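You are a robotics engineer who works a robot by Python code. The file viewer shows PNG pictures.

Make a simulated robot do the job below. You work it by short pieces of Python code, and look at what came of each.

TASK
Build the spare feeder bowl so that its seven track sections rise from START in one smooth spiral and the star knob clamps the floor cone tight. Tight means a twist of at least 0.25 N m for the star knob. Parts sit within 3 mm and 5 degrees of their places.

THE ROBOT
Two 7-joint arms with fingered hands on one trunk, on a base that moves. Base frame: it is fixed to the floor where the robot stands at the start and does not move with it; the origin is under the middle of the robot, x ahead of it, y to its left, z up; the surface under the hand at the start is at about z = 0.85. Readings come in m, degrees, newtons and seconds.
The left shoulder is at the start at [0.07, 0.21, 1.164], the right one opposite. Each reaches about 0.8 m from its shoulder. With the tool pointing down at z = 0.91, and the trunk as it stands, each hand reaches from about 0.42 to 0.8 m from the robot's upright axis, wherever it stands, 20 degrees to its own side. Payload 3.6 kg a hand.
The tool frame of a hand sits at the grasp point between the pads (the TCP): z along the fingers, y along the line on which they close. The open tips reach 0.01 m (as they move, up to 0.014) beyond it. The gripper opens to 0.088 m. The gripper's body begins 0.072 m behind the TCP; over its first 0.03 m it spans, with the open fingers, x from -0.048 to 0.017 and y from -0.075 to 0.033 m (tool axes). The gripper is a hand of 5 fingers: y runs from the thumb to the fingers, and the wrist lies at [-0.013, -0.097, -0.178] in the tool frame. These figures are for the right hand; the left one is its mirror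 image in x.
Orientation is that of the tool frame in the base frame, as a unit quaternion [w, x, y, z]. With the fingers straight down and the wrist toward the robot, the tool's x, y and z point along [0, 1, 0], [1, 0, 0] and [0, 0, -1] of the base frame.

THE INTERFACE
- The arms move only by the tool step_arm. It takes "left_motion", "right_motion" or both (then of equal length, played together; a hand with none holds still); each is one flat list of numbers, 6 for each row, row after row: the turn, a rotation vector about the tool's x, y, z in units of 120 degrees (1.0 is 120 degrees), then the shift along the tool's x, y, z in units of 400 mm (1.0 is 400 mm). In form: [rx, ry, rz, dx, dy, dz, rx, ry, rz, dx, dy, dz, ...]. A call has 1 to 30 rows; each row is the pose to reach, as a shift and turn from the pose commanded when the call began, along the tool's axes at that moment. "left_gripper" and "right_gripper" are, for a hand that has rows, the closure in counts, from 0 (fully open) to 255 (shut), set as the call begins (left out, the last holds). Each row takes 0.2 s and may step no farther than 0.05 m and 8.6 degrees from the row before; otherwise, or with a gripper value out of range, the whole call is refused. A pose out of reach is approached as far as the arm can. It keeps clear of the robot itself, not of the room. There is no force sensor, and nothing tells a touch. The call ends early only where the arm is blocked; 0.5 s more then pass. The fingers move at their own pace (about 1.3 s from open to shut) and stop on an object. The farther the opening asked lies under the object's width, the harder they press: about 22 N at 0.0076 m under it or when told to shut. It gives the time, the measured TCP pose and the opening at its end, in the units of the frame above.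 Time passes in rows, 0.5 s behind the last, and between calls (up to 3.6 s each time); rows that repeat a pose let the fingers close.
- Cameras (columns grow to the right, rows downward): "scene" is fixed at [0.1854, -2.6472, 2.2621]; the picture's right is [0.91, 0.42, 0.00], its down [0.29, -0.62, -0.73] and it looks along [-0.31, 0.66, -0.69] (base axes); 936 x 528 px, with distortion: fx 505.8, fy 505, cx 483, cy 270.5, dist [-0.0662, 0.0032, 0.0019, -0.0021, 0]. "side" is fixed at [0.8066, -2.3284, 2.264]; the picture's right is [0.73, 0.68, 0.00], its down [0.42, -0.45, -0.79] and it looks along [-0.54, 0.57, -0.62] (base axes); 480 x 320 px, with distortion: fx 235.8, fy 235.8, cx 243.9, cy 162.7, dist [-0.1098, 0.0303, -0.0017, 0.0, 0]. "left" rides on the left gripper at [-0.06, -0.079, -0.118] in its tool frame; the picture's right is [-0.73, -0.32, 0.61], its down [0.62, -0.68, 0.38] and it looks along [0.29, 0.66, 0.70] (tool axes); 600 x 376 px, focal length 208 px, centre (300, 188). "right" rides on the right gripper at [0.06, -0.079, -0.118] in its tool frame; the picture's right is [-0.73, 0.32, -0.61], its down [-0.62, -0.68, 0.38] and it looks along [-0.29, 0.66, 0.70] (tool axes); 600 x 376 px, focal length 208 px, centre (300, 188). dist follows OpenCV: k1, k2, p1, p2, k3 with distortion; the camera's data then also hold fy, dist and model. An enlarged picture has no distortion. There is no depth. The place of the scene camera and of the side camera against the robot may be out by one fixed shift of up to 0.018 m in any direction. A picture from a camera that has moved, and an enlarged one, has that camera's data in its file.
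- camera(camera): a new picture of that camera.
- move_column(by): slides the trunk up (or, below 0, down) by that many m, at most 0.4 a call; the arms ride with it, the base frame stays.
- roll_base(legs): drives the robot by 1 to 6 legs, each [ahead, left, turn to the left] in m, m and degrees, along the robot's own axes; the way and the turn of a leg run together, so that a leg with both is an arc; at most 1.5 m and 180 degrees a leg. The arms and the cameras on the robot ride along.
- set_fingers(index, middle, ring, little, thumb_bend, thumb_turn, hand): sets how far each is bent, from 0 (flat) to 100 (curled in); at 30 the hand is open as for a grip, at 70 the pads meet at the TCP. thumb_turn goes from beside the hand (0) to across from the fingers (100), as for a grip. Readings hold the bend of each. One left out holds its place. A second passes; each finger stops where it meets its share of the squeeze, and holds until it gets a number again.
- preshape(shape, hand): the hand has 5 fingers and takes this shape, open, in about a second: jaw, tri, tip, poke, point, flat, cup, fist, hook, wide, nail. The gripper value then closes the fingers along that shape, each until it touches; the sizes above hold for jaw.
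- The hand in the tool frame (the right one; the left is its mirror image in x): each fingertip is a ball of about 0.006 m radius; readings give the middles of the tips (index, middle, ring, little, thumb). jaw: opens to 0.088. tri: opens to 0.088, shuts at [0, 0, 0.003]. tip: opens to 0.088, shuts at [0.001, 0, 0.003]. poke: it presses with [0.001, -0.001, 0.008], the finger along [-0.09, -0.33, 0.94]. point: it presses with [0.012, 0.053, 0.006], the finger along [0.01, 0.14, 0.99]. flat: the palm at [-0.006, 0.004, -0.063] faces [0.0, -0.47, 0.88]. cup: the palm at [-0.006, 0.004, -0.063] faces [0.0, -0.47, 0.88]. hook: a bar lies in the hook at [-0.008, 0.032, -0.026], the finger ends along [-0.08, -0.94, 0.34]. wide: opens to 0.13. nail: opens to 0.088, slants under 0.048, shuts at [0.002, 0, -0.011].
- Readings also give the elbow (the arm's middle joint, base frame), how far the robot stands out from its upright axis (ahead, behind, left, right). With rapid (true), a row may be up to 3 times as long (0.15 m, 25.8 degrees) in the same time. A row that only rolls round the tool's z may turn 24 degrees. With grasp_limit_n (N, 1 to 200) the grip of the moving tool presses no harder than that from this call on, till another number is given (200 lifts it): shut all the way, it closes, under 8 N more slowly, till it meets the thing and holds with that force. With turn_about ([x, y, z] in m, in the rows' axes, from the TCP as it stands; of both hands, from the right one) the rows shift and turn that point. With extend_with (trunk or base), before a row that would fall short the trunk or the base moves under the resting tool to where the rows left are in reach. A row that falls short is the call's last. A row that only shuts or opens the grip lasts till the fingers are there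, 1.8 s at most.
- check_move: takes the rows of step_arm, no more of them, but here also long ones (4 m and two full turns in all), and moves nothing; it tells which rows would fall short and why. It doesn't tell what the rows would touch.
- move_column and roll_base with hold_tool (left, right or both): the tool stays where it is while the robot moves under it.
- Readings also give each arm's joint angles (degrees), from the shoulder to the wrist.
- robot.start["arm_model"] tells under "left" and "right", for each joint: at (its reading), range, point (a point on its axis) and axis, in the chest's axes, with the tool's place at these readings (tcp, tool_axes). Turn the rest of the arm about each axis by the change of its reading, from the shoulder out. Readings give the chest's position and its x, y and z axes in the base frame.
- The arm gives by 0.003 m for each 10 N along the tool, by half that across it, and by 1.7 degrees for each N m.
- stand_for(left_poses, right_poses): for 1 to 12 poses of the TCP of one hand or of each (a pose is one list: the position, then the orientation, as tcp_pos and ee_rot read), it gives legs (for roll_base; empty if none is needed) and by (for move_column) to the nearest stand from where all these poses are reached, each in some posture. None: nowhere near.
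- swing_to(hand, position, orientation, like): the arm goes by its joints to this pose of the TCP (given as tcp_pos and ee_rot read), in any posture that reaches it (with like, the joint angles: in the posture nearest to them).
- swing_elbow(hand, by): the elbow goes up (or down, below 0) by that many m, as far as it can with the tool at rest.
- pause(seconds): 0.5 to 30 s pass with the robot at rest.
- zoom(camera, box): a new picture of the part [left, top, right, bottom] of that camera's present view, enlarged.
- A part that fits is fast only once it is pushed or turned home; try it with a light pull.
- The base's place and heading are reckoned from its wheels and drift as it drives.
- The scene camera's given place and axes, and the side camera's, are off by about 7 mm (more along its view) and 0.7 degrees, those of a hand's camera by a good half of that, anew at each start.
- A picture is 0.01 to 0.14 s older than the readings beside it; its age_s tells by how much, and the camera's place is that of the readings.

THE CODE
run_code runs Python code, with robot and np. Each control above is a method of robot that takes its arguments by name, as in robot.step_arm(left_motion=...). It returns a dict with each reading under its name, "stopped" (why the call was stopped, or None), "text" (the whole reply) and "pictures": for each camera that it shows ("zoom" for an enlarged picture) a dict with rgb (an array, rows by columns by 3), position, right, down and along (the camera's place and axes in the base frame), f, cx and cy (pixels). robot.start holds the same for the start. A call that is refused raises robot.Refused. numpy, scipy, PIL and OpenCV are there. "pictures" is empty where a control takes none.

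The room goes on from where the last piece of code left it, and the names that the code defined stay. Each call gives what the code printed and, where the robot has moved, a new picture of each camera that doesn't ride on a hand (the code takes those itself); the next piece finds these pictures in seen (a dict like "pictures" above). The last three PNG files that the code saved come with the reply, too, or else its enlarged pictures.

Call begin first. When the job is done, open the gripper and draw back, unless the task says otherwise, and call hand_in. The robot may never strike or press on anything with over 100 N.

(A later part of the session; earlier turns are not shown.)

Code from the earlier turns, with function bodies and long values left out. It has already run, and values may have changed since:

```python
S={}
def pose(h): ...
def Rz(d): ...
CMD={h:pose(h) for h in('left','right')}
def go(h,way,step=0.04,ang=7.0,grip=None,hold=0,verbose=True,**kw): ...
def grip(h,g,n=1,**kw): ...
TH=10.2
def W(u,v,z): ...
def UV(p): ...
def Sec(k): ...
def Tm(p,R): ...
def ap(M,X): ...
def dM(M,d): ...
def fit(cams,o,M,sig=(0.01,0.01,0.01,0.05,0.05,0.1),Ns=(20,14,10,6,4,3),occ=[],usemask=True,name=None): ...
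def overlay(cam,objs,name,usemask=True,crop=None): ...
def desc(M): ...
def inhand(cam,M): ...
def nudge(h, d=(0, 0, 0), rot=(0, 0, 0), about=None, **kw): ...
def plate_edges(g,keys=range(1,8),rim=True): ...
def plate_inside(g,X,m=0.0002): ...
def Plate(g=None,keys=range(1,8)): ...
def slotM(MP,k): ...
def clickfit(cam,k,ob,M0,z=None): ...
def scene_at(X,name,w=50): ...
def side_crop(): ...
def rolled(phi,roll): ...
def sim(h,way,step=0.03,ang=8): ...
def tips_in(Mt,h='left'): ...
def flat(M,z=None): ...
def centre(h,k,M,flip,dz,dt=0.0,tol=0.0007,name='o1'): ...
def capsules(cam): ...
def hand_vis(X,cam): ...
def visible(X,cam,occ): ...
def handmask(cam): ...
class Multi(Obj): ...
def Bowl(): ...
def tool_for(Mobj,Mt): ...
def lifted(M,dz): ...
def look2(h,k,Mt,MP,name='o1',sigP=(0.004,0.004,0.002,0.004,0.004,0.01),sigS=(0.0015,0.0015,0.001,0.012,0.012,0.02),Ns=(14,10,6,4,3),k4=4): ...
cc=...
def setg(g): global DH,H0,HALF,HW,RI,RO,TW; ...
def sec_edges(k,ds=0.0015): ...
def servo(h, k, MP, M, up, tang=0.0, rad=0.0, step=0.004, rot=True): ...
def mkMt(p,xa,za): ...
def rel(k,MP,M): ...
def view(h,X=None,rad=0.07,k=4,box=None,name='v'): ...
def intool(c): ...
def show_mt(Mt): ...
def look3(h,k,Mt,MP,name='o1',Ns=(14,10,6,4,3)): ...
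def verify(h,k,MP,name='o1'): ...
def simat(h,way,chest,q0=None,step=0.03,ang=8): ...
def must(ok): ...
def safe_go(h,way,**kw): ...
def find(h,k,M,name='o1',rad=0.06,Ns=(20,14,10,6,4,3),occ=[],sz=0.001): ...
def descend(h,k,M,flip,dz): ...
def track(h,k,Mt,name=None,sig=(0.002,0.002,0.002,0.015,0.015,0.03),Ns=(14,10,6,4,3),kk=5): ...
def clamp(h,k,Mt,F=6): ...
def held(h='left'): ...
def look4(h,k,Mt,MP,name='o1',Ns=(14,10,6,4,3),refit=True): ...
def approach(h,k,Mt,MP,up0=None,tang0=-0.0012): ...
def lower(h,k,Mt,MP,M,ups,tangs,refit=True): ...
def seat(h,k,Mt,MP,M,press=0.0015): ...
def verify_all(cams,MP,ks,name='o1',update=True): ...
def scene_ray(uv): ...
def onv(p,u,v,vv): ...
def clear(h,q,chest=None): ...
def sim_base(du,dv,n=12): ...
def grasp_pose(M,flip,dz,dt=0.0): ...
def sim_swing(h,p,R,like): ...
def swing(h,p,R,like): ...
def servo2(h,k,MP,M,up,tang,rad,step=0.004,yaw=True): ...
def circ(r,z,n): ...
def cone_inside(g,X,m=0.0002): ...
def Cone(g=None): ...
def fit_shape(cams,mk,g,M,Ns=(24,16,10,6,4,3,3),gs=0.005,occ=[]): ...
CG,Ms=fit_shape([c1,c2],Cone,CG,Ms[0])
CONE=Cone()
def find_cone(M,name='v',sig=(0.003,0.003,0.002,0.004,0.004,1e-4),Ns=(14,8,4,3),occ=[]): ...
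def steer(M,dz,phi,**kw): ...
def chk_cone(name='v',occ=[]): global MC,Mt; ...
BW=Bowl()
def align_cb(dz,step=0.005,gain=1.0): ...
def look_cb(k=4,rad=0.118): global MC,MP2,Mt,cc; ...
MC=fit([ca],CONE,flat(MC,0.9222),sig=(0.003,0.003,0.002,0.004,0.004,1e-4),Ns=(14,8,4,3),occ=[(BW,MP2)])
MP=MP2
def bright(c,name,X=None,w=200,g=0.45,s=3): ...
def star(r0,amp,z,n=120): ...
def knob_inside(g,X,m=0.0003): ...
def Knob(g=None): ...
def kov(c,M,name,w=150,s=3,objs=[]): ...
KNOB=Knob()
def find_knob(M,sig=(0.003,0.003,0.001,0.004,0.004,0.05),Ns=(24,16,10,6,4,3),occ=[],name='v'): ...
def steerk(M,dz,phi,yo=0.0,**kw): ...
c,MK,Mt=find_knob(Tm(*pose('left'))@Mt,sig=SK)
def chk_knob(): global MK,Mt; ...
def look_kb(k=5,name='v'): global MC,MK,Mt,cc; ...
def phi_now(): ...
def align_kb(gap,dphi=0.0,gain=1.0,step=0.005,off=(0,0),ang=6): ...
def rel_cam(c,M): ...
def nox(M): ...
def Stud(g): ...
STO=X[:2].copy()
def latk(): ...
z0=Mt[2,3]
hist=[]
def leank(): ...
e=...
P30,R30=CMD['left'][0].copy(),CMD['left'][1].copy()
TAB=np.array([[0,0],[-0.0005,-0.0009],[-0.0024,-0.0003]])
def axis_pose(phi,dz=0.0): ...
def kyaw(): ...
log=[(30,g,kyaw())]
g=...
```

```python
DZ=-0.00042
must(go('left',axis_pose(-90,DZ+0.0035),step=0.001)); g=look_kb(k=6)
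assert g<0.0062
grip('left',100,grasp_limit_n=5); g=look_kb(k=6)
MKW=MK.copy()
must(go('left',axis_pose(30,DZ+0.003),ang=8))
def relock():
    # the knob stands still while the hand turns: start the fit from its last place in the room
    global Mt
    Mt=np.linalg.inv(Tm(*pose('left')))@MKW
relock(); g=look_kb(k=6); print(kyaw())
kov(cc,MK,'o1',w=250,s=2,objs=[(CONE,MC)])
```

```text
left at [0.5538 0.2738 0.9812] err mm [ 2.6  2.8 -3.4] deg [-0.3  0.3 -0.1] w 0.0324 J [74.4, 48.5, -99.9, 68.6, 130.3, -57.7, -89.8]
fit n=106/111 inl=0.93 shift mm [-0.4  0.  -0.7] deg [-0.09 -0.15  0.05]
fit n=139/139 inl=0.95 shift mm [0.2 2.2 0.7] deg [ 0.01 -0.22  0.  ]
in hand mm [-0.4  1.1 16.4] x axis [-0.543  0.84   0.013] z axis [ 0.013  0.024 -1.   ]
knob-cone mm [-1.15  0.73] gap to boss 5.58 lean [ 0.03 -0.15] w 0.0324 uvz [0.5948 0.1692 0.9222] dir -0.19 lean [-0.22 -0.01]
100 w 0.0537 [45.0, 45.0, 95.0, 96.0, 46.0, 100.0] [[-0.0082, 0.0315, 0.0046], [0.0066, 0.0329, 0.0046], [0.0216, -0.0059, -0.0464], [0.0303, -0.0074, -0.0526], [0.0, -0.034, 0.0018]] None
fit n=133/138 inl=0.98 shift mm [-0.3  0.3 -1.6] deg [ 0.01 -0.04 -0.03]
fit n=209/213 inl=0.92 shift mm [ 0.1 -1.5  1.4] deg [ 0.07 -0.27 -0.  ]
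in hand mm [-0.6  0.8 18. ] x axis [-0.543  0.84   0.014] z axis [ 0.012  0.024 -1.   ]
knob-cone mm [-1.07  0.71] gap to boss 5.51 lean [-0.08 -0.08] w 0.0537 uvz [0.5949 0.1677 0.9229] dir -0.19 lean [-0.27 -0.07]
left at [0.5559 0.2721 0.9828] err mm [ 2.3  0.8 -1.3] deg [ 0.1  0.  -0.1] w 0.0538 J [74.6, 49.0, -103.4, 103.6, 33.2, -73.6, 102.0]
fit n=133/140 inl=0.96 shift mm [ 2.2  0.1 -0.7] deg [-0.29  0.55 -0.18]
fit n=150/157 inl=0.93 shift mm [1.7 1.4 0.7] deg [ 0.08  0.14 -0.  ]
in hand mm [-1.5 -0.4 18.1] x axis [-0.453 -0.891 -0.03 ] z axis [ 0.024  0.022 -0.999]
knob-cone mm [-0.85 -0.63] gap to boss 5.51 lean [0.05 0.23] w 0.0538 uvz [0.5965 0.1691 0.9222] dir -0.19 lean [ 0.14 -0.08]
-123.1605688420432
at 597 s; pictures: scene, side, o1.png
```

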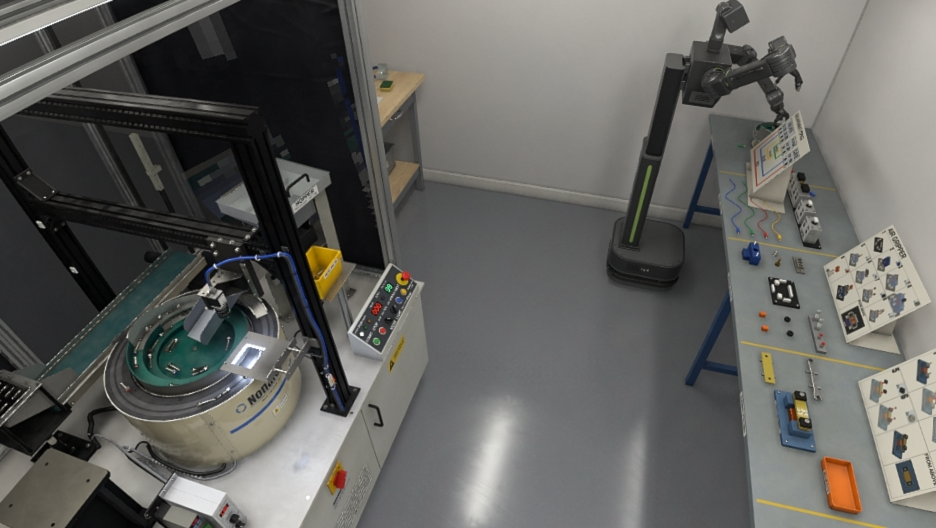

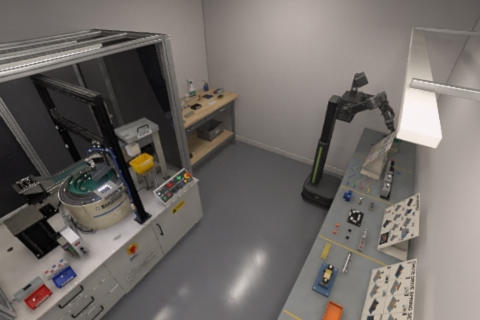

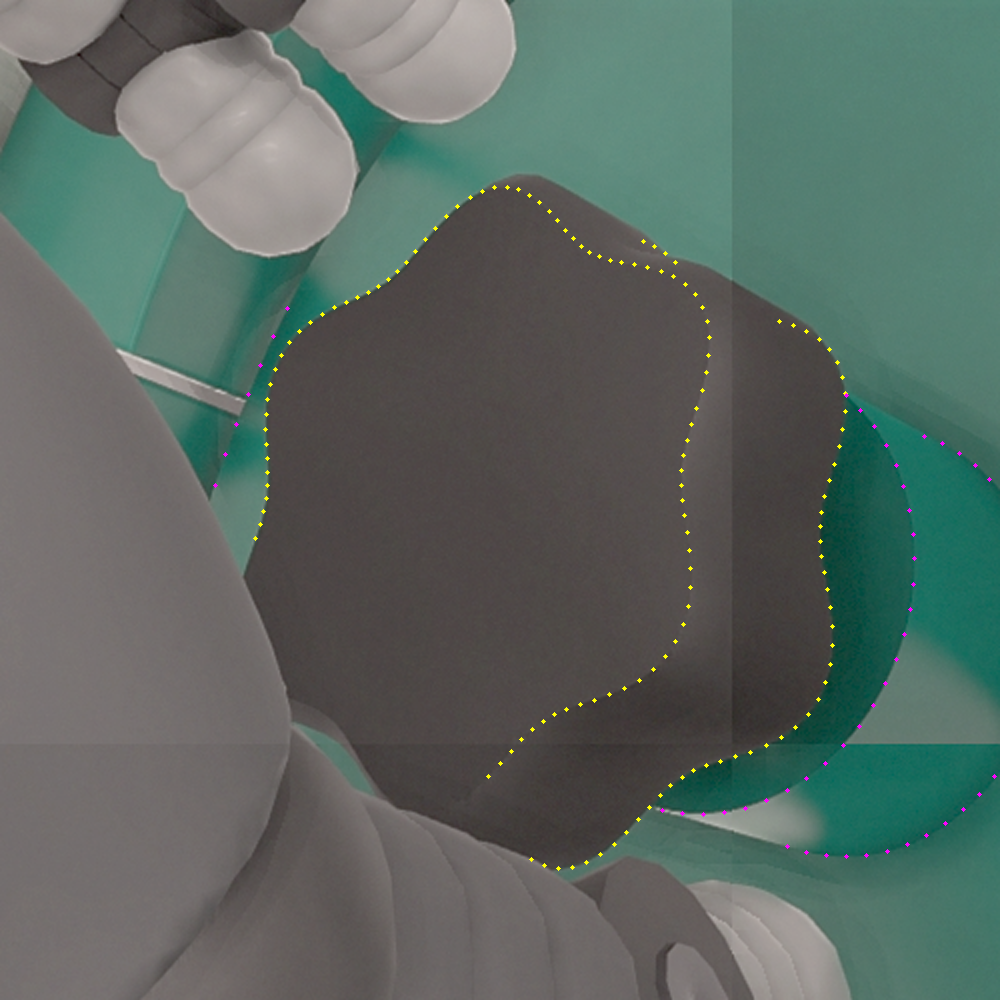

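```python
import io,contextlib
def quiet(f,*a,**k):
    with contextlib.redirect_stdout(io.StringIO()) as s_: r=f(*a,**k)
    if '!!' in s_.getvalue(): print(s_.getvalue())
    return r
TAB[0]+=(R30@[-0.0005,-0.0006,0])[:2]; TAB[1]+=(Rz(-60)@R30@[-0.0003,-0.0005,0])[:2]
def lag():
    # turn of the knob in the hand, against the valley grip; positive = knob stays behind
    a=np.degrees(np.arctan2(Mt[0,0],Mt[1,0])); return (a+32+30)%60-30
TOT=120.; DZ=-0.00042+0.0025
def stroke(F=5,p0=30,p1=-90):
    global DZ,MKW,TOT,g
    y0=kyaw()
    must(quiet(go,'left',axis_pose(p0,DZ),step=0.002))
    quiet(grip,'left',130,grasp_limit_n=F); quiet(grip,'left',255,grasp_limit_n=F); w0=S['left_grip_width']
    assert 0.028<w0<0.038,w0
    way=[axis_pose(ph,DZ-0.00125*(p0-ph)/360) for ph in np.linspace(p0,p1,3)[1:]]
    must(quiet(go,'left',way,ang=6)); DZ-=0.00125*(p0-p1)/360
    g=quiet(look_kb,k=6); l=lag(); w1=S['left_grip_width']; h=Mt[:3,3]*1000; MKW=MK.copy()
    quiet(grip,'left',100,grasp_limit_n=F)
    must(quiet(go,'left',axis_pose(p0,DZ),ang=8)); relock(); g2=quiet(look_kb,k=6)
    t=(y0-kyaw())%360; TOT+=t
    print(f'turn {t:.1f} total {TOT:.0f} gap {g*1000:.2f} {g2*1000:.2f} lag {l:.1f} w {w0:.4f} {w1:.4f} inhand',h.round(1),(Mt[:3,3]*1000).round(1),'lag now',round(lag(),1),'J',S['left_joint angles'],'side',clear('left',S['left_joint angles'])['side'])
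    return t,g2
for i in range(4):
    t,g=stroke()
    if abs(t-120)>6: break
kov(cc,MK,'o1',w=250,s=2,objs=[(CONE,MC)])
```

```text
turn 118.7 total 239 gap 5.05 5.41 lag 1.1 w 0.0330 0.0338 inhand [-0.8  0.5 17.5] [ 0.7 -2.6 17.6] lag now 0.2 J [73.7, 48.6, -102.7, 103.0, 32.9, -73.6, 101.9] side 0.15
turn 120.5 total 359 gap 6.38 6.13 lag -0.9 w 0.0337 0.0332 inhand [-0.4 -1.7 16.1] [ 2.3 -1.5 16.3] lag now -0.3 J [73.0, 48.8, -102.1, 102.9, 32.7, -73.6, 101.4] side 0.149
turn 117.4 total 477 gap 7.32 8.20 lag 1.3 w 0.0308 0.0303 inhand [ 0.5 -1.3 14.4] [ 1.3 -0.2 14.1] lag now 2.3 J [72.9, 48.8, -102.1, 103.1, 32.3, -73.9, 101.7] side 0.149
turn 113.6 total 590 gap 7.34 3.98 lag 2.9 w 0.0328 0.0331 inhand [ 0.5  0.4 14.1] [-0.9 -0.1 17.5] lag now 8.5 J [72.0, 49.0, -100.8, 103.0, 32.2, -73.9, 101.1] side 0.149
at 654 s; pictures: scene, side, o1.png
```

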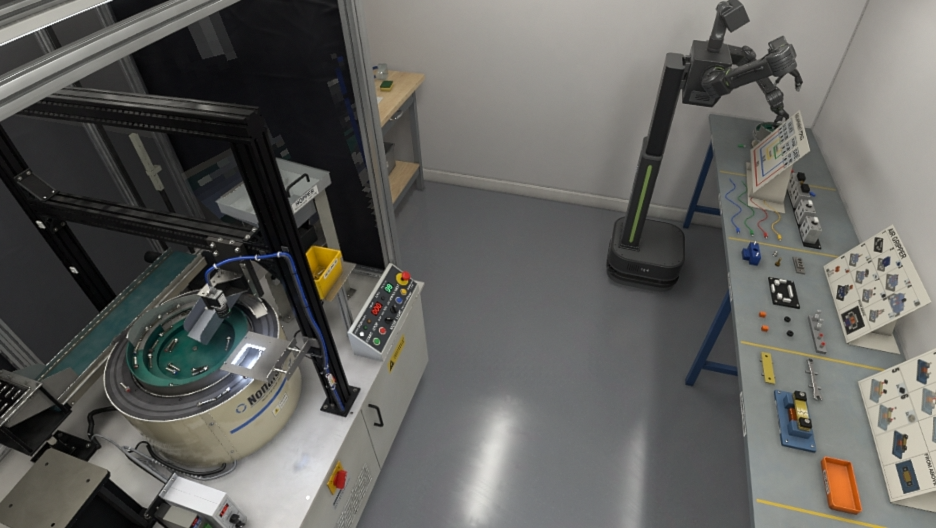

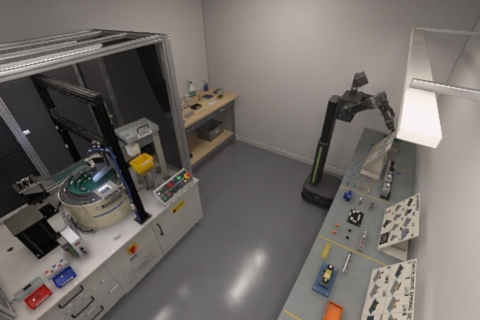

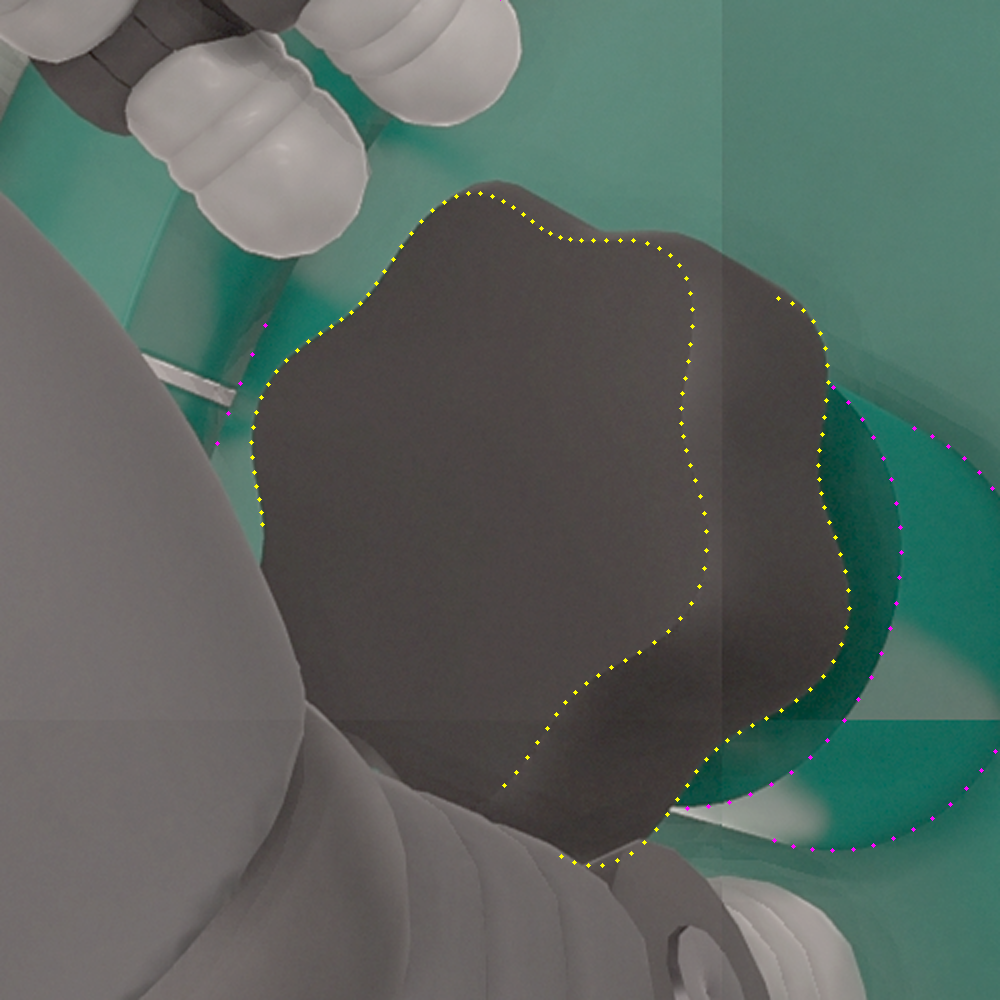

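```python
def look_on(yaw,gap,k=6):
    global MK,Mt,MC,cc
    cc=c=view('left',MC[:3,3]+[0,0,0.005],0.08,k=k,name='v')
    def onax(gap,yaw): return Tm(MC[:3,3]+MC[:3,2]*(CG[4]+gap)+W(-0.001,0,0),nox(MC)[:3,:3]@Rz(yaw))
    MC=fit([c],CONE,flat(MC,0.9222),sig=(0.004,0.004,0.002,0.003,0.003,1e-4),Ns=(36,30,24,16,10,6,4,3),occ=[(KNOB,onax(gap,yaw)),(BW,Tm(MC[:3,3],MP[:3,:3]))])
    MK=fit([c],KNOB,onax(gap,yaw),sig=(0.001,0.001,0.001,0.006,0.006,0.15),Ns=(24,16,10,6,4,3))
    Mt=np.linalg.inv(Tm(*c['tool']))@MK; d=MK[:3,3]-MC[:3,3]; z=MC[:3,2]; return d@z-CG[4]
def stroke(F=5):
    global DZ,TOT,g
    y0=kyaw(); l0=lag(); p0=30+float(np.clip(l0,-8,4)); p1=-90-float(np.clip(l0-(p0-30),-8,8))-1
    must(quiet(go,'left',axis_pose(p0,DZ),step=0.002))
    quiet(grip,'left',130,grasp_limit_n=F); quiet(grip,'left',255,grasp_limit_n=F); w0=S['left_grip_width']
    assert 0.028<w0<0.038,w0
    way=[axis_pose(ph,DZ-0.00125*(p0-ph)/360) for ph in np.linspace(p0,p1,3)[1:]]
    must(quiet(go,'left',way,ang=6)); DZ-=0.00125*(p0-p1)/360
    g1=quiet(look_on,y0-(p0-p1),g-0.0004); l=lag(); w1=S['left_grip_width']; h=Mt[:3,3]*1000
    quiet(grip,'left',100,grasp_limit_n=F)
    must(quiet(go,'left',axis_pose(30,DZ),ang=8)); g=quiet(look_on,kyaw(),g1)
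    t=(y0-kyaw())%360; TOT+=t
    print(f'hand {p0-p1:.1f} turn {t:.1f} total {TOT:.0f} gap {g1*1000:.2f} {g*1000:.2f} lag {l:.1f} w {w0:.4f} {w1:.4f} inhand',h.round(1),(Mt[:3,3]*1000).round(1),'lag now',round(lag(),1),'lat',(latk()*1000).round(1),'J',S['left_joint angles'])
    return t-(p0-p1),g
g=quiet(look_on,kyaw(),0.0039); print(g,lag())
for i in range(5):
    t,g=stroke()
    if abs(t)>8: break
kov(cc,MK,'o1',w=250,s=2,objs=[(CONE,MC)])
```

```text
0.0036716981117570976 8.65202285769658
hand 129.7 turn 123.9 total 714 gap 3.28 3.31 lag 10.6 w 0.0321 0.0345 inhand [-0.6  0.9 17.1] [-1.2  1.4 17.5] lag now 4.8 lat [-0.8 -0.5] J [70.6, 49.3, -98.7, 103.3, 31.9, -74.7, 100.1]
hand 125.8 turn 123.5 total 838 gap 2.81 2.90 lag 3.4 w 0.0313 0.0327 inhand [-0.9  0.4 17.4] [ 0.2  1.2 17.8] lag now 1.4 lat [-0.8 -0.5] J [70.9, 48.7, -99.8, 102.8, 31.5, -74.3, 100.8]
hand 122.4 turn 120.2 total 958 gap 2.44 2.41 lag 1.8 w 0.0318 0.0329 inhand [-0.6  0.8 17.3] [-0.3  0.9 17. ] lag now 1.3 lat [-0.8 -0.5] J [70.7, 48.8, -99.5, 102.8, 31.4, -74.3, 100.4]
hand 122.3 turn 120.8 total 1079 gap 1.93 1.98 lag 1.5 w 0.0332 0.0312 inhand [-0.   0.6 17.4] [ 0.   0.6 16.6] lag now 0.9 lat [-0.7 -0.5] J [72.7, 49.0, -101.8, 103.1, 32.2, -73.4, 101.3]
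hand 121.9 turn 121.5 total 1200 gap 1.57 1.57 lag -0.3 w 0.0322 0.0332 inhand [ 0.1  0.3 16.8] [-1.1  1.3 16.8] lag now -1.1 lat [-0.8 -0.5] J [71.3, 48.8, -100.6, 102.8, 31.5, -74.0, 101.2]
at 729 s; pictures: scene, side, o1.png
```

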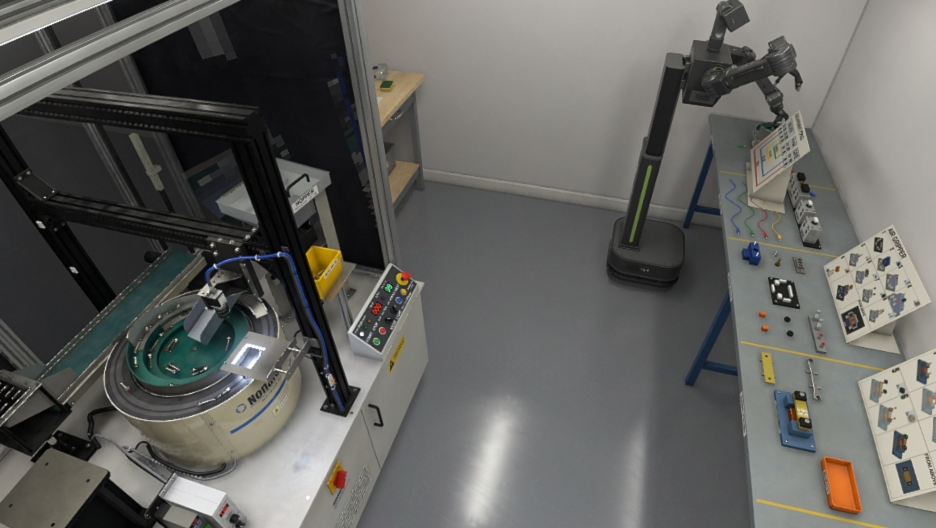

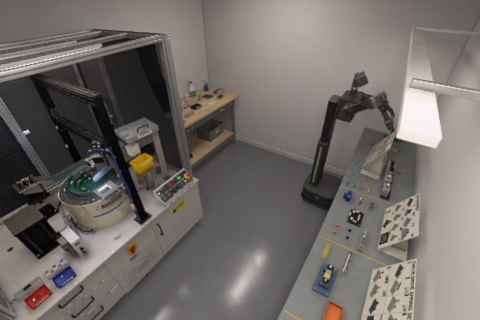

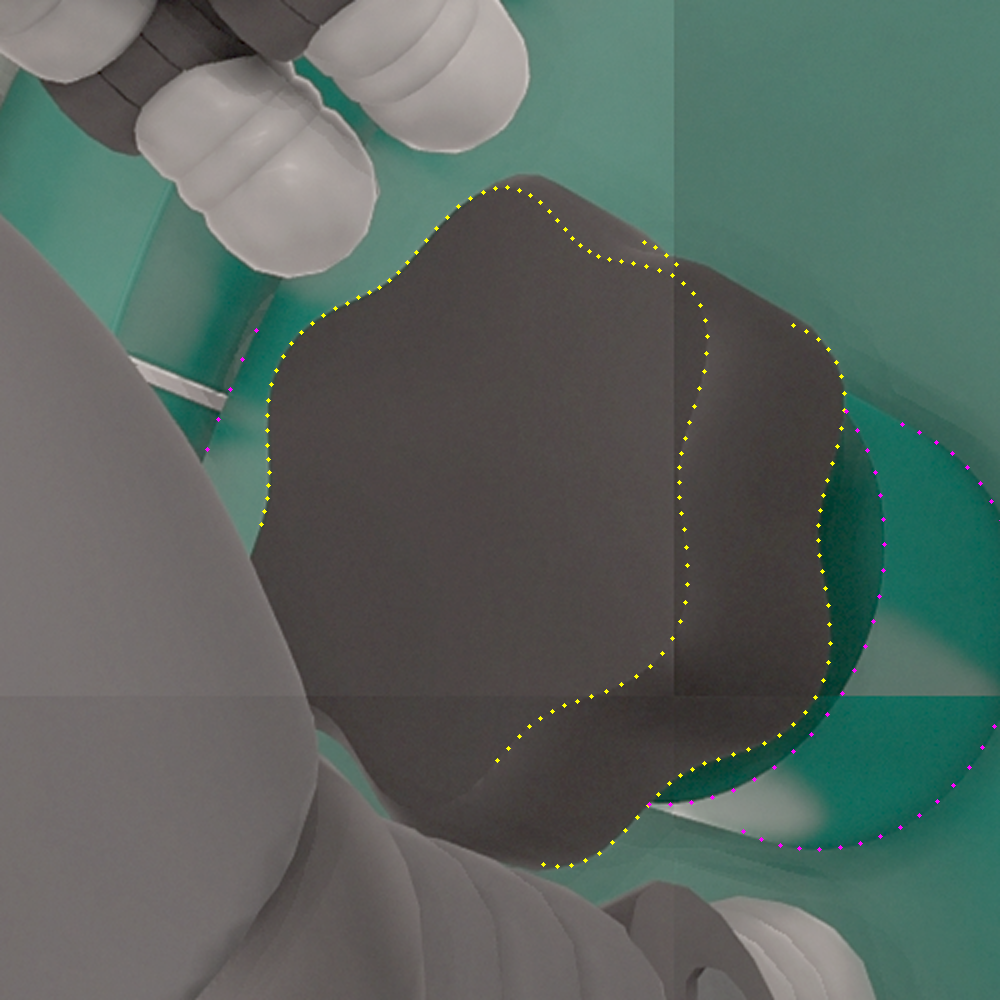

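```python
def stroke2(F=5,stepdeg=20,lim=7):
    global DZ,TOT,g
    y0=kyaw(); l0=lag(); p0=30+float(np.clip(l0,-8,4)); p1=-90-float(np.clip(l0-(p0-30),-8,8))-1
    must(quiet(go,'left',axis_pose(p0,DZ),step=0.002))
    quiet(grip,'left',130,grasp_limit_n=F); quiet(grip,'left',255,grasp_limit_n=F); w0=S['left_grip_width']
    assert 0.028<w0<0.038,w0
    prev=p0; L=[]
    for ph in np.linspace(p0,p1,int(120/stepdeg)+1)[1:]:
        DZ-=0.00125*(prev-ph)/360
        must(quiet(go,'left',axis_pose(ph,DZ),ang=5)); y=kyaw(); g=quiet(look_on,y-(prev-ph)*0.7,g); t=(y-kyaw()+180)%360-180; TOT+=t
        L.append(f'[{ph:.0f}: t {t:.1f} gap {g*1000:.2f} lag {lag():.1f} w {S["left_grip_width"]}]'); prev=ph
        if lag()>lim or t<stepdeg*0.6: print(*L); print('resists at total',TOT); return False
    print(*L,TOT)
    quiet(grip,'left',100,grasp_limit_n=F)
    must(quiet(go,'left',axis_pose(30,DZ),ang=8)); g=quiet(look_on,kyaw(),g); return True
DZ+=0.0004
for i in range(5):
    if not stroke2(): break
kov(cc,MK,'o1',w=250,s=2,objs=[(CONE,MC)]); print(phi_now(),S['left_joint angles'],S['left_fingertips'])
```

```text
[9: t 19.1 gap 1.51 lag 0.9 w 0.0329] [-11: t 19.4 gap 1.42 lag 1.5 w 0.0325] [-31: t 20.7 gap 1.37 lag 0.8 w 0.0323] [-51: t 19.5 gap 1.28 lag 1.1 w 0.0323] [-71: t 20.5 gap 1.26 lag 0.9 w 0.0322] [-91: t 19.8 gap 1.11 lag 0.9 w 0.0323] 1318.9894246139518
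[10: t 18.3 gap 1.11 lag 1.3 w 0.0336] [-10: t 20.3 gap 1.03 lag 1.3 w 0.0338] [-30: t 21.2 gap 0.95 lag 0.6 w 0.0335] [-51: t 19.8 gap 0.87 lag 1.2 w 0.0336] [-71: t 20.0 gap 0.81 lag 1.0 w 0.0336] [-91: t 17.6 gap 0.74 lag 3.8 w 0.0326] 1436.095004695902
[12: t 16.7 gap 0.76 lag 3.5 w 0.0315] [-9: t 19.1 gap 0.71 lag 4.9 w 0.0328] [-29: t 11.0 gap 0.75 lag 14.3 w 0.032]
resists at total 1482.8503809109957
-29.386287370731907 [84.2, 57.5, -117.6, 98.2, 55.0, -23.6, 35.2] [[-0.0074, 0.0227, 0.0034], [0.0066, 0.0222, 0.0027], [0.0207, -0.0043, -0.054], [0.031, -0.0046, -0.0582], [-0.0004, -0.0241, 0.0024]]
at 775 s; pictures: scene, side, o1.png
```

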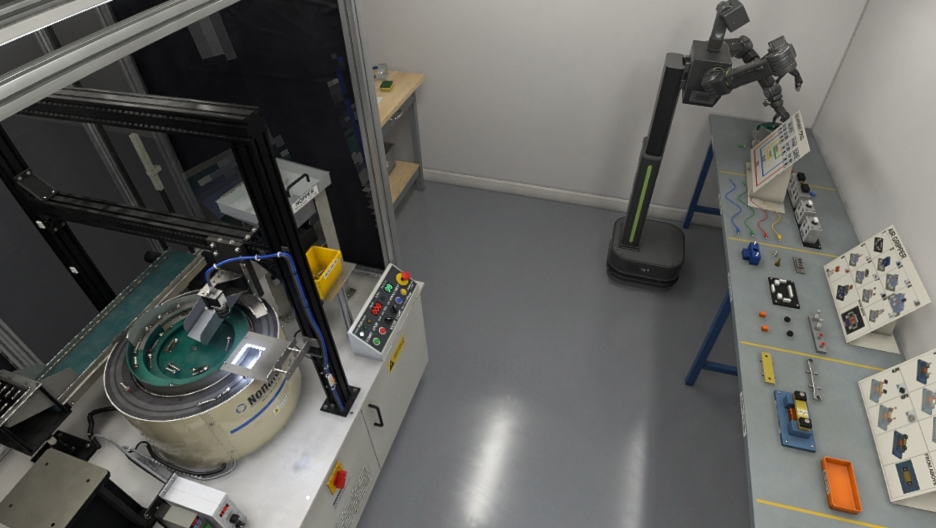

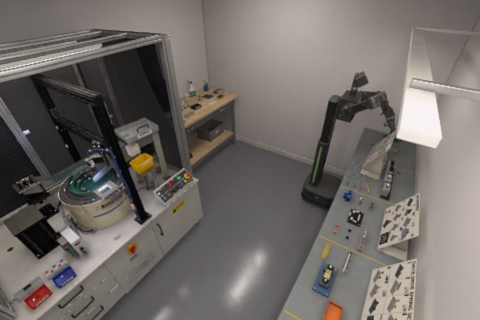

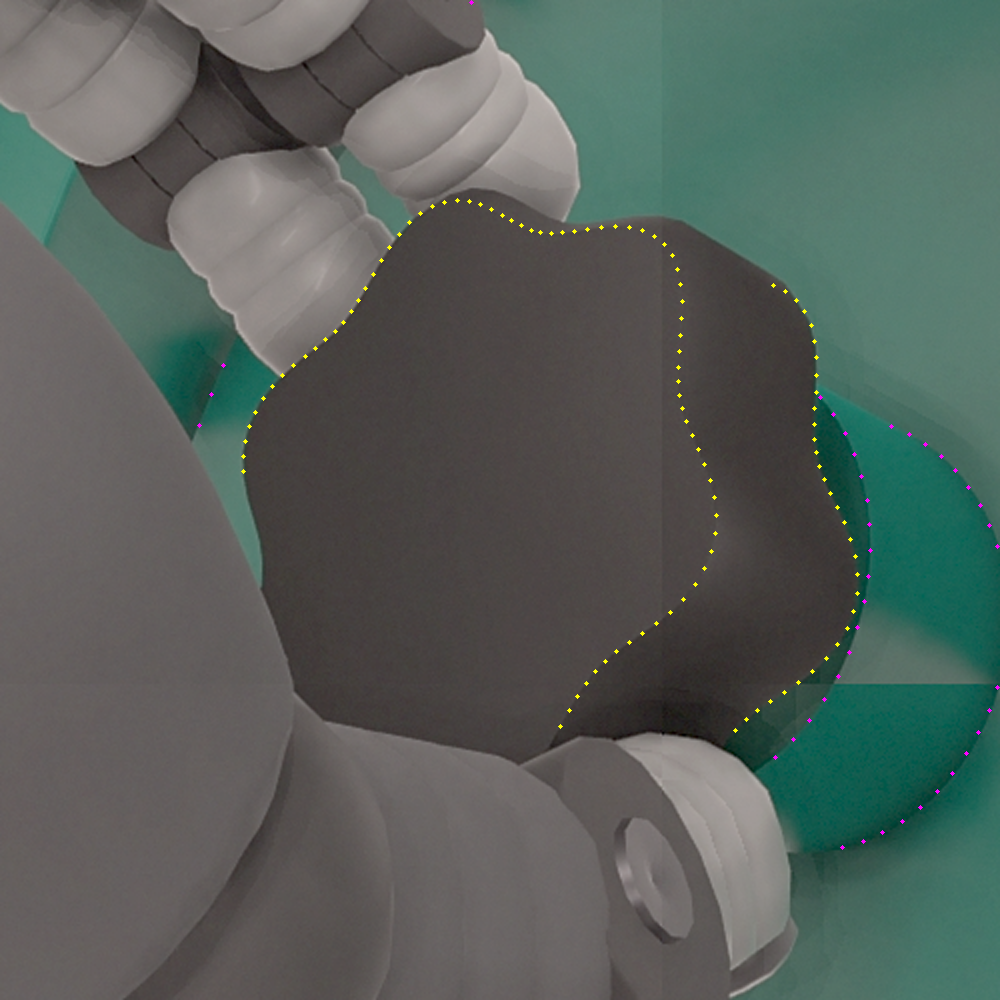

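```python
def hand_yaw():
    c=view('left',MC[:3,3],0.118,k=4,name='v'); M0=Tm(MC[:3,3]+W(-0.001,0.0005,0),flat(MP)[:3,:3])
    M=quiet(fit,[c],BW,M0,sig=(0.003,0.003,0.002,0.004,0.004,0.02),Ns=(24,20,14,10,8,4,3,3),occ=[(CONE,MC),(KNOB,MK)])
    T=np.linalg.inv(M)@Tm(*c['tool']); a=(np.degrees(np.arctan2(T[1,1],T[0,1]))+180+180)%360-180
    Rm=pose('left')[1]
    return round(a,2),round(np.degrees(np.arctan2(Rm[1,1],Rm[0,1]))-TH,2),round(phi_now(),2),(T[:3,3]*1000).round(1),S['left_joint angles']
print('loaded',hand_yaw()); print('loaded',hand_yaw()); y=kyaw()
grip('left',100,grasp_limit_n=5)
print('free  ',hand_yaw()); g=quiet(look_on,y,g); print(y,kyaw(),g,lag())
```

```text
loaded (np.float64(-29.31), np.float64(-29.11), np.float64(-29.39), array([ 0.1, -1.6, 54.2]), [84.2, 57.5, -117.6, 98.2, 55.0, -23.6, 35.2])
loaded (np.float64(-29.3), np.float64(-29.11), np.float64(-29.39), array([ 0.1, -1.6, 54.2]), [84.2, 57.5, -117.6, 98.2, 55.0, -23.6, 35.2])
100 w 0.0543 [45.0, 46.0, 95.0, 96.0, 46.0, 99.0] [[-0.0068, 0.0331, 0.0044], [0.0068, 0.0322, 0.0025], [0.0215, -0.0061, -0.0465], [0.0313, -0.007, -0.0519], [0.0002, -0.0336, 0.0018]] None
free   (np.float64(-29.55), np.float64(-29.18), np.float64(-29.39), array([ 0.8, -0.2, 54.7]), [84.4, 57.4, -117.9, 98.1, 55.3, -23.4, 34.9])
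-46.7494390199554 -46.246114011961154 0.0007862158690341431 14.904901766130692
at 777 s; pictures: scene, side, 2882_zoom.png, 2883_zoom.png, 2884_zoom.png
```

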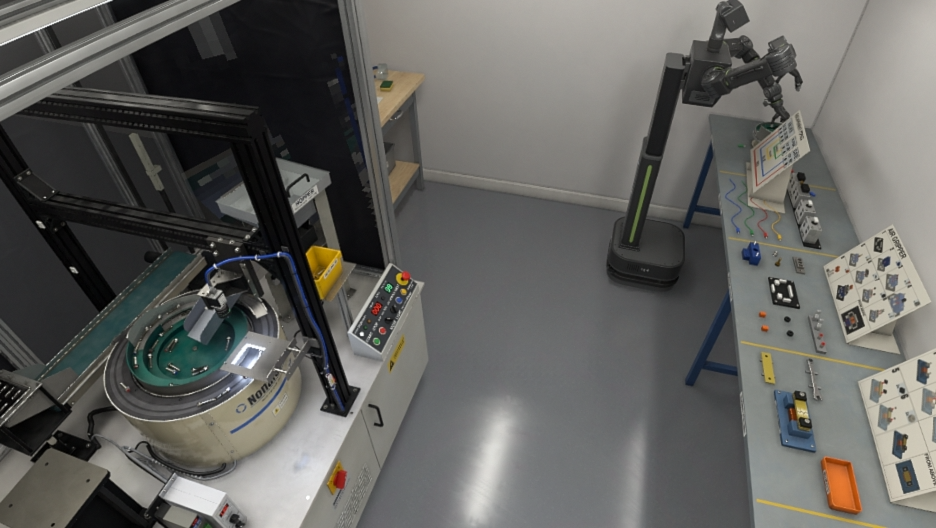

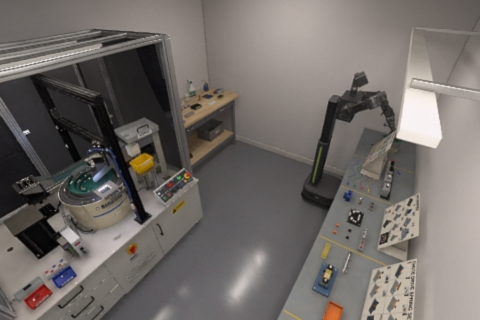

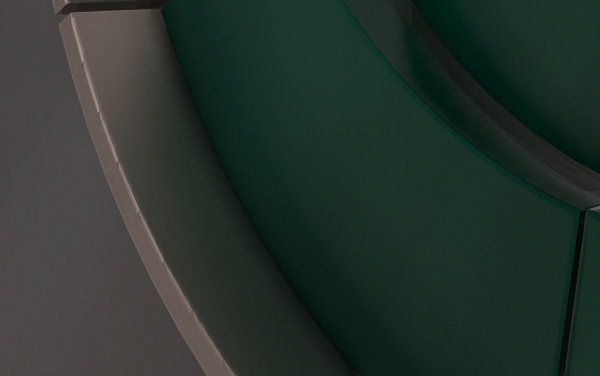

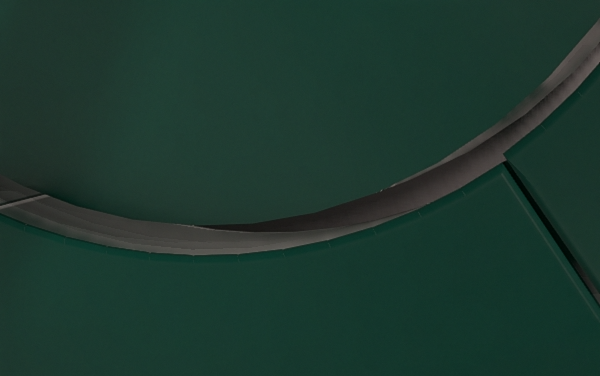

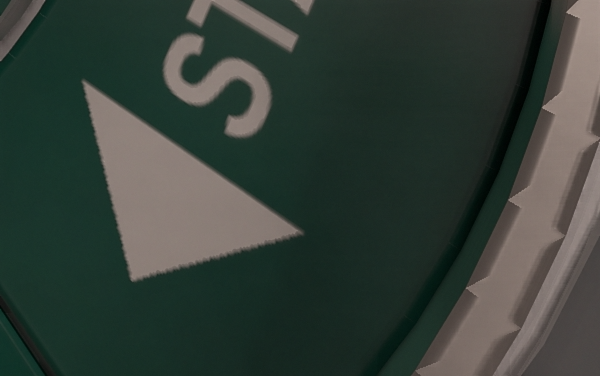

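```python
OFF=W(0.0005,0.001,0)
def tp(ph): p,R=axis_pose(ph,DZ); return p+OFF,R
def tighten(F,nmax=8,stepdeg=7,lim=13):
    global g,TOT
    ph=phi_now()+lag()+2
    if ph<-25: ph+=60
    if ph>36: ph-=60
    must(quiet(go,'left',tp(ph+4),ang=6)); must(quiet(go,'left',tp(ph),ang=6))
    g=quiet(look_on,kyaw(),g); y0=kyaw(); print('start',round(ph,1),'lag',round(lag(),1),'knob',round(y0,1),(Mt[:3,3]*1000).round(1))
    quiet(grip,'left',130,grasp_limit_n=F); quiet(grip,'left',255,grasp_limit_n=F)
    g=quiet(look_on,kyaw(),g); print('shut: knob',round(kyaw(),1),'lag',round(lag(),1),'w',S['left_grip_width'],(Mt[:3,3]*1000).round(1),hand_yaw()[:4])
    for i in range(nmax):
        ph-=stepdeg; y=kyaw(); must(quiet(go,'left',tp(ph),ang=3.5)); g=quiet(look_on,y-stepdeg/2,g); hy=hand_yaw()
        print(f'hand {ph:.1f} knob {kyaw():.1f} step {y-kyaw():.1f} lag {lag():.1f} gap {g*1000:.2f} w {S["left_grip_width"]} behind {hy[0]-hy[2]:.2f}',hy[3],(Mt[:3,3]*1000).round(1))
        if lag()>lim: break
    a=hand_yaw(); tips=S['left_fingertips']; kov(cc,MK,'o1',w=250,s=2,objs=[(CONE,MC)])
    quiet(grip,'left',100,grasp_limit_n=F); b=hand_yaw(); g=quiet(look_on,kyaw(),g); TOT+=(y0-kyaw()+180)%360-180
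    print('spring back',round(a[0]-b[0],2),'deg ->',round((a[0]-b[0])/1.7,2),'N m; shift',b[3]-a[3],'knob',round(kyaw(),1),'total',round(TOT,1),tips)
tighten(12)
```

```text
start -12.5 lag -2.0 knob -46.5 [-1.6  0.5 17.3]
shut: knob -46.4 lag -1.9 w 0.0317 [-1.6  0.8 17.2] (np.float64(-12.76), np.float64(-12.56), np.float64(-12.5), array([ 0.8, -1.7, 54.6]))
hand -19.5 knob -47.4 step 1.0 lag 4.0 gap 0.75 w 0.0317 behind -0.30 [ 0.2 -2.  54.6] [-2.   0.5 17.3]
hand -26.5 knob -54.0 step 6.6 lag 4.4 gap 0.73 w 0.0317 behind -0.08 [ 0.3 -2.1 54.7] [-1.8  0.6 17.4]
hand -33.5 knob -59.0 step 5.0 lag 6.2 gap 0.74 w 0.0317 behind -0.07 [-0.  -2.  54.4] [-2.   0.8 17.1]
hand -40.5 knob -63.2 step 4.2 lag 8.8 gap 0.71 w 0.0304 behind 0.17 [-0.7 -2.7 54.7] [-3.   0.8 17.4]
hand -47.5 knob -68.6 step 5.5 lag 10.4 gap 0.65 w 0.0303 behind 0.12 [-1.  -2.6 54.7] [-2.9  1.  17.4]
hand -54.5 knob -74.3 step 5.7 lag 11.7 gap 0.67 w 0.0298 behind 0.15 [-0.9 -2.3 54.8] [-2.6  1.1 17.5]
hand -61.5 knob -79.6 step 5.3 lag 13.3 gap 0.66 w 0.0298 behind 0.36 [-1.4 -2.2 54.8] [-2.9  0.9 17.4]
spring back 0.5 deg -> 0.29 N m; shift [ 1.6  0.9 -0.1] knob -79.1 total 1515.4 [[-0.008, 0.0215, 0.004], [0.008, 0.0199, 0.0026], [0.021, -0.0041, -0.0548], [0.0316, -0.0052, -0.0588], [-0.0007, -0.0223, 0.0016]]
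at 790 s; pictures: scene, side, o1.png
```

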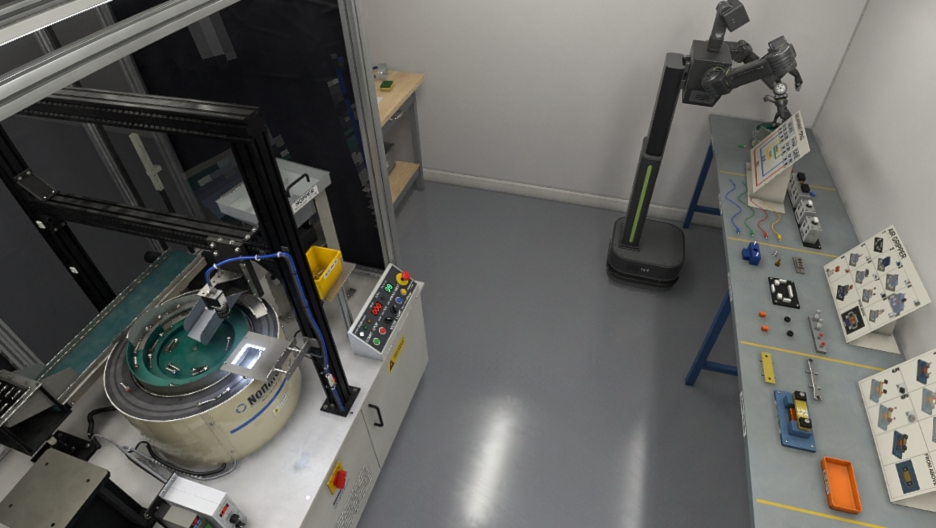

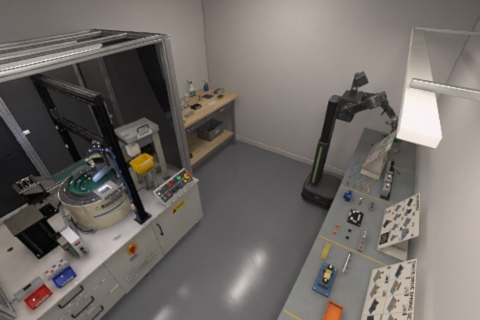

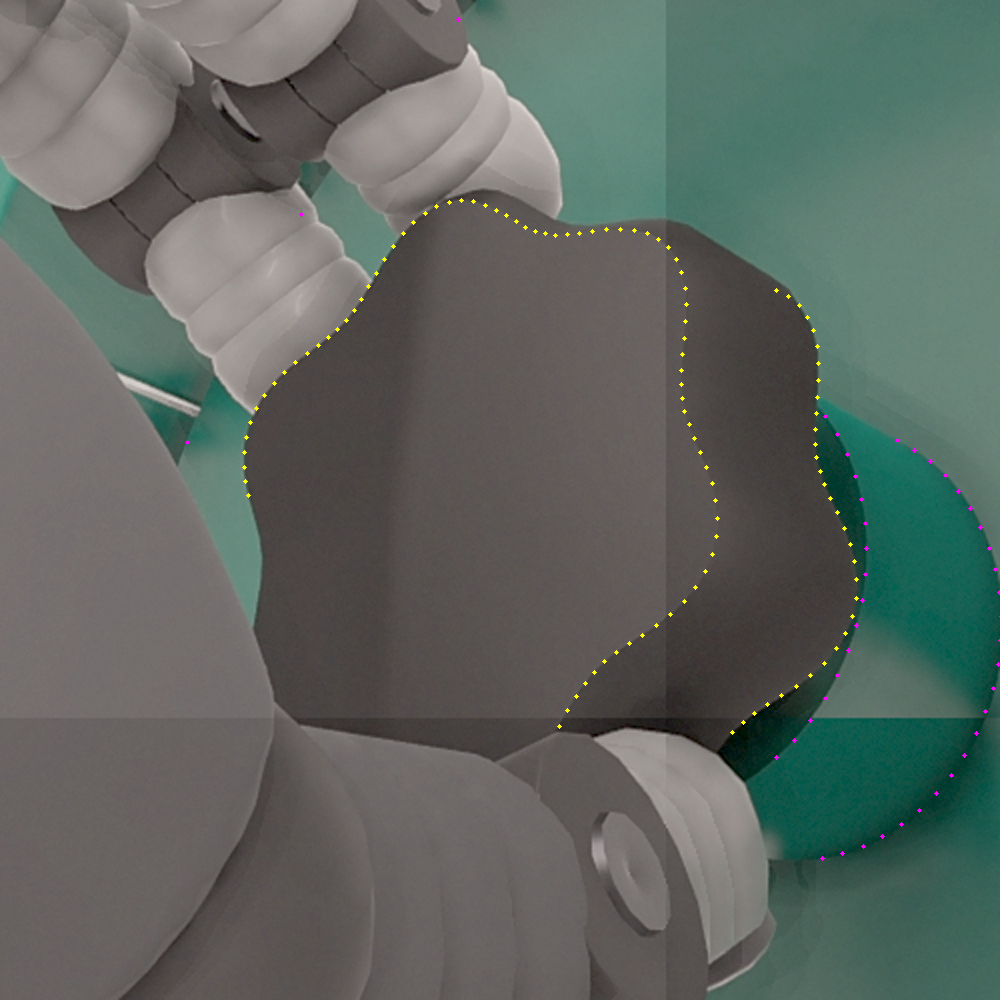

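```python
tighten(20,nmax=7,stepdeg=7,lim=16)
```

```text
start 14.8 lag -1.9 knob -79.0 [-0.9  0.6 17.7]
shut: knob -78.9 lag -1.8 w 0.0286 [-0.7  0.7 17.5] (np.float64(14.55), np.float64(14.86), np.float64(14.82), array([ 1.1, -0.3, 54.9]))
hand 7.8 knob -79.3 step 0.4 lag 4.8 gap 0.67 w 0.0279 behind -0.31 [ 0.9 -1.7 55.1] [-1.8  0.4 17.6]
hand 0.8 knob -83.3 step 4.0 lag 7.1 gap 0.69 w 0.0277 behind 0.10 [ 0.6 -1.8 55.3] [-1.9  0.2 17.8]
hand -6.2 knob -91.4 step 8.1 lag 6.1 gap 0.66 w 0.0277 behind 0.61 [ 0.6 -1.4 54.9] [-1.4  0.4 17.6]
hand -13.2 knob -93.2 step 1.8 lag 11.5 gap 0.72 w 0.0273 behind 0.25 [ 0.2 -3.5 54.7] [-3.6  0.5 17.4]
hand -20.2 knob -94.6 step 1.4 lag 17.0 gap 0.73 w 0.0284 behind 0.25 [-0.1 -4.3 54.5] [-4.4  0.9 17.2]
spring back 0.69 deg -> 0.41 N m; shift [ 1.1  1.9 -0.1] knob -93.9 total 1530.3 [[-0.006, 0.0221, 0.0035], [0.0083, 0.0198, 0.0031], [0.0222, -0.0041, -0.055], [0.0316, -0.0057, -0.0588], [0.002, -0.0218, 0.002]]
at 804 s; pictures: scene, side, o1.png
```

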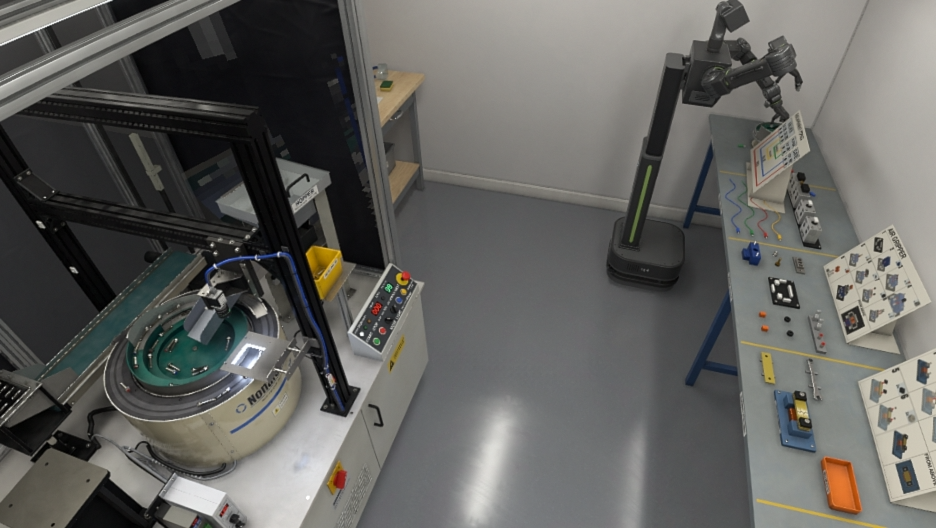

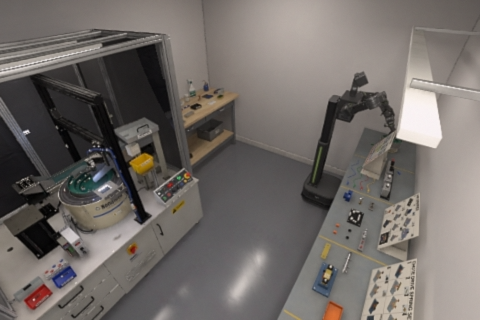

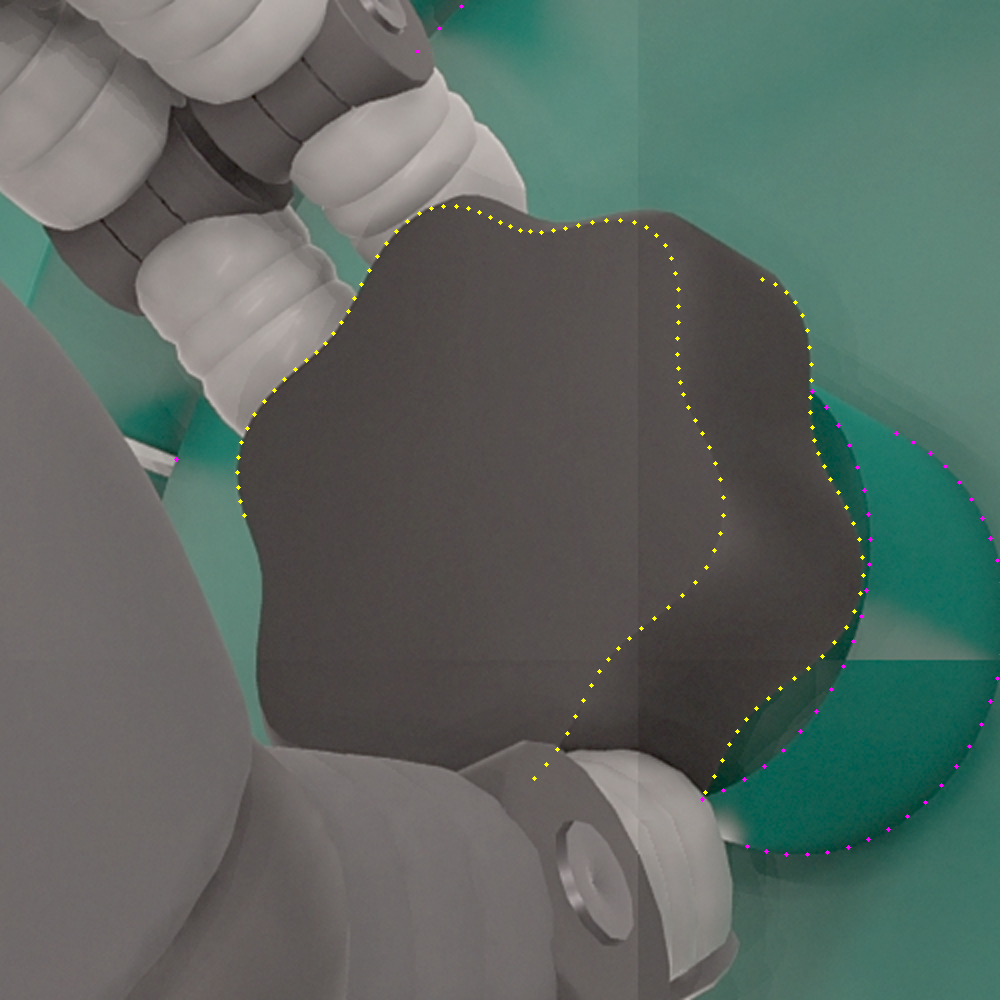

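```python
def knob_rel():
    # knob's turn against the bowl, from one picture, free of the arm's reading noise
    global g
    g=quiet(look_on,kyaw(),g); T=Mt; return np.degrees(np.arctan2(T[0,0],T[1,0]))
ph0=phi_now()+lag()+2; print(ph0)
steps=[ph0-3*i for i in range(1,6)]
def lead_in(): must(quiet(go,'left',tp(ph0+5),ang=6)); must(quiet(go,'left',tp(ph0),ang=3))
lead_in(); b0=hand_yaw()[0]; k0=knob_rel()+b0; base_=[]
for ph in steps: must(quiet(go,'left',tp(ph),ang=3.5)); base_.append(hand_yaw()[0])
print('open run',b0,np.round(np.array(base_)-steps,2))
lead_in(); print('again',hand_yaw()[0],round(knob_rel()+hand_yaw()[0]-k0,2))
quiet(grip,'left',130,grasp_limit_n=20); quiet(grip,'left',255,grasp_limit_n=20); h=hand_yaw(); print('shut',h[0],h[3],round(knob_rel()+h[0]-k0,2))
for ph,b in zip(steps,base_):
    must(quiet(go,'left',tp(ph),ang=3.5)); h=hand_yaw(); kr=knob_rel()+h[0]-k0
    print(f'hand {ph:.1f} held back {h[0]-b:.2f} deg = {(h[0]-b)/1.7:.2f} N m; knob moved {kr:.2f} lag {lag():.1f}',h[3],S['left_grip_width'])
a=hand_yaw(); quiet(grip,'left',100,grasp_limit_n=20); b=hand_yaw(); print('spring back',round(a[0]-b[0],2),b[3]-a[3],'knob',round(knob_rel()+b[0]-k0,2),g)
kov(cc,MK,'o1',w=250,s=2,objs=[(CONE,MC)])
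```

```text
0.13940594660927275
open run 0.05 [-0.04 -0.22 -0.16 -0.12 -0.22]
again -0.07 -0.25
shut -0.39 [ 1.2 -1.2 54.5] -0.2
hand -2.9 held back 0.04 deg = 0.02 N m; knob moved 0.16 lag 0.8 [ 1.  -1.4 54.4] 0.0273
hand -5.9 held back 0.26 deg = 0.15 N m; knob moved -0.10 lag 3.5 [ 0.9 -2.1 54.4] 0.027
hand -8.9 held back 0.65 deg = 0.38 N m; knob moved -0.40 lag 5.7 [ 0.7 -2.2 54.4] 0.0268
hand -11.9 held back 0.43 deg = 0.25 N m; knob moved -0.55 lag 8.8 [ 0.5 -3.1 54.3] 0.0269
hand -14.9 held back 0.65 deg = 0.38 N m; knob moved -0.73 lag 11.5 [ 0.1 -3.4 54.2] 0.0268
spring back 0.78 [0.5 2.2 0.2] knob -0.29 -0.0013997821786717393
at 821 s; pictures: scene, side, o1.png
```

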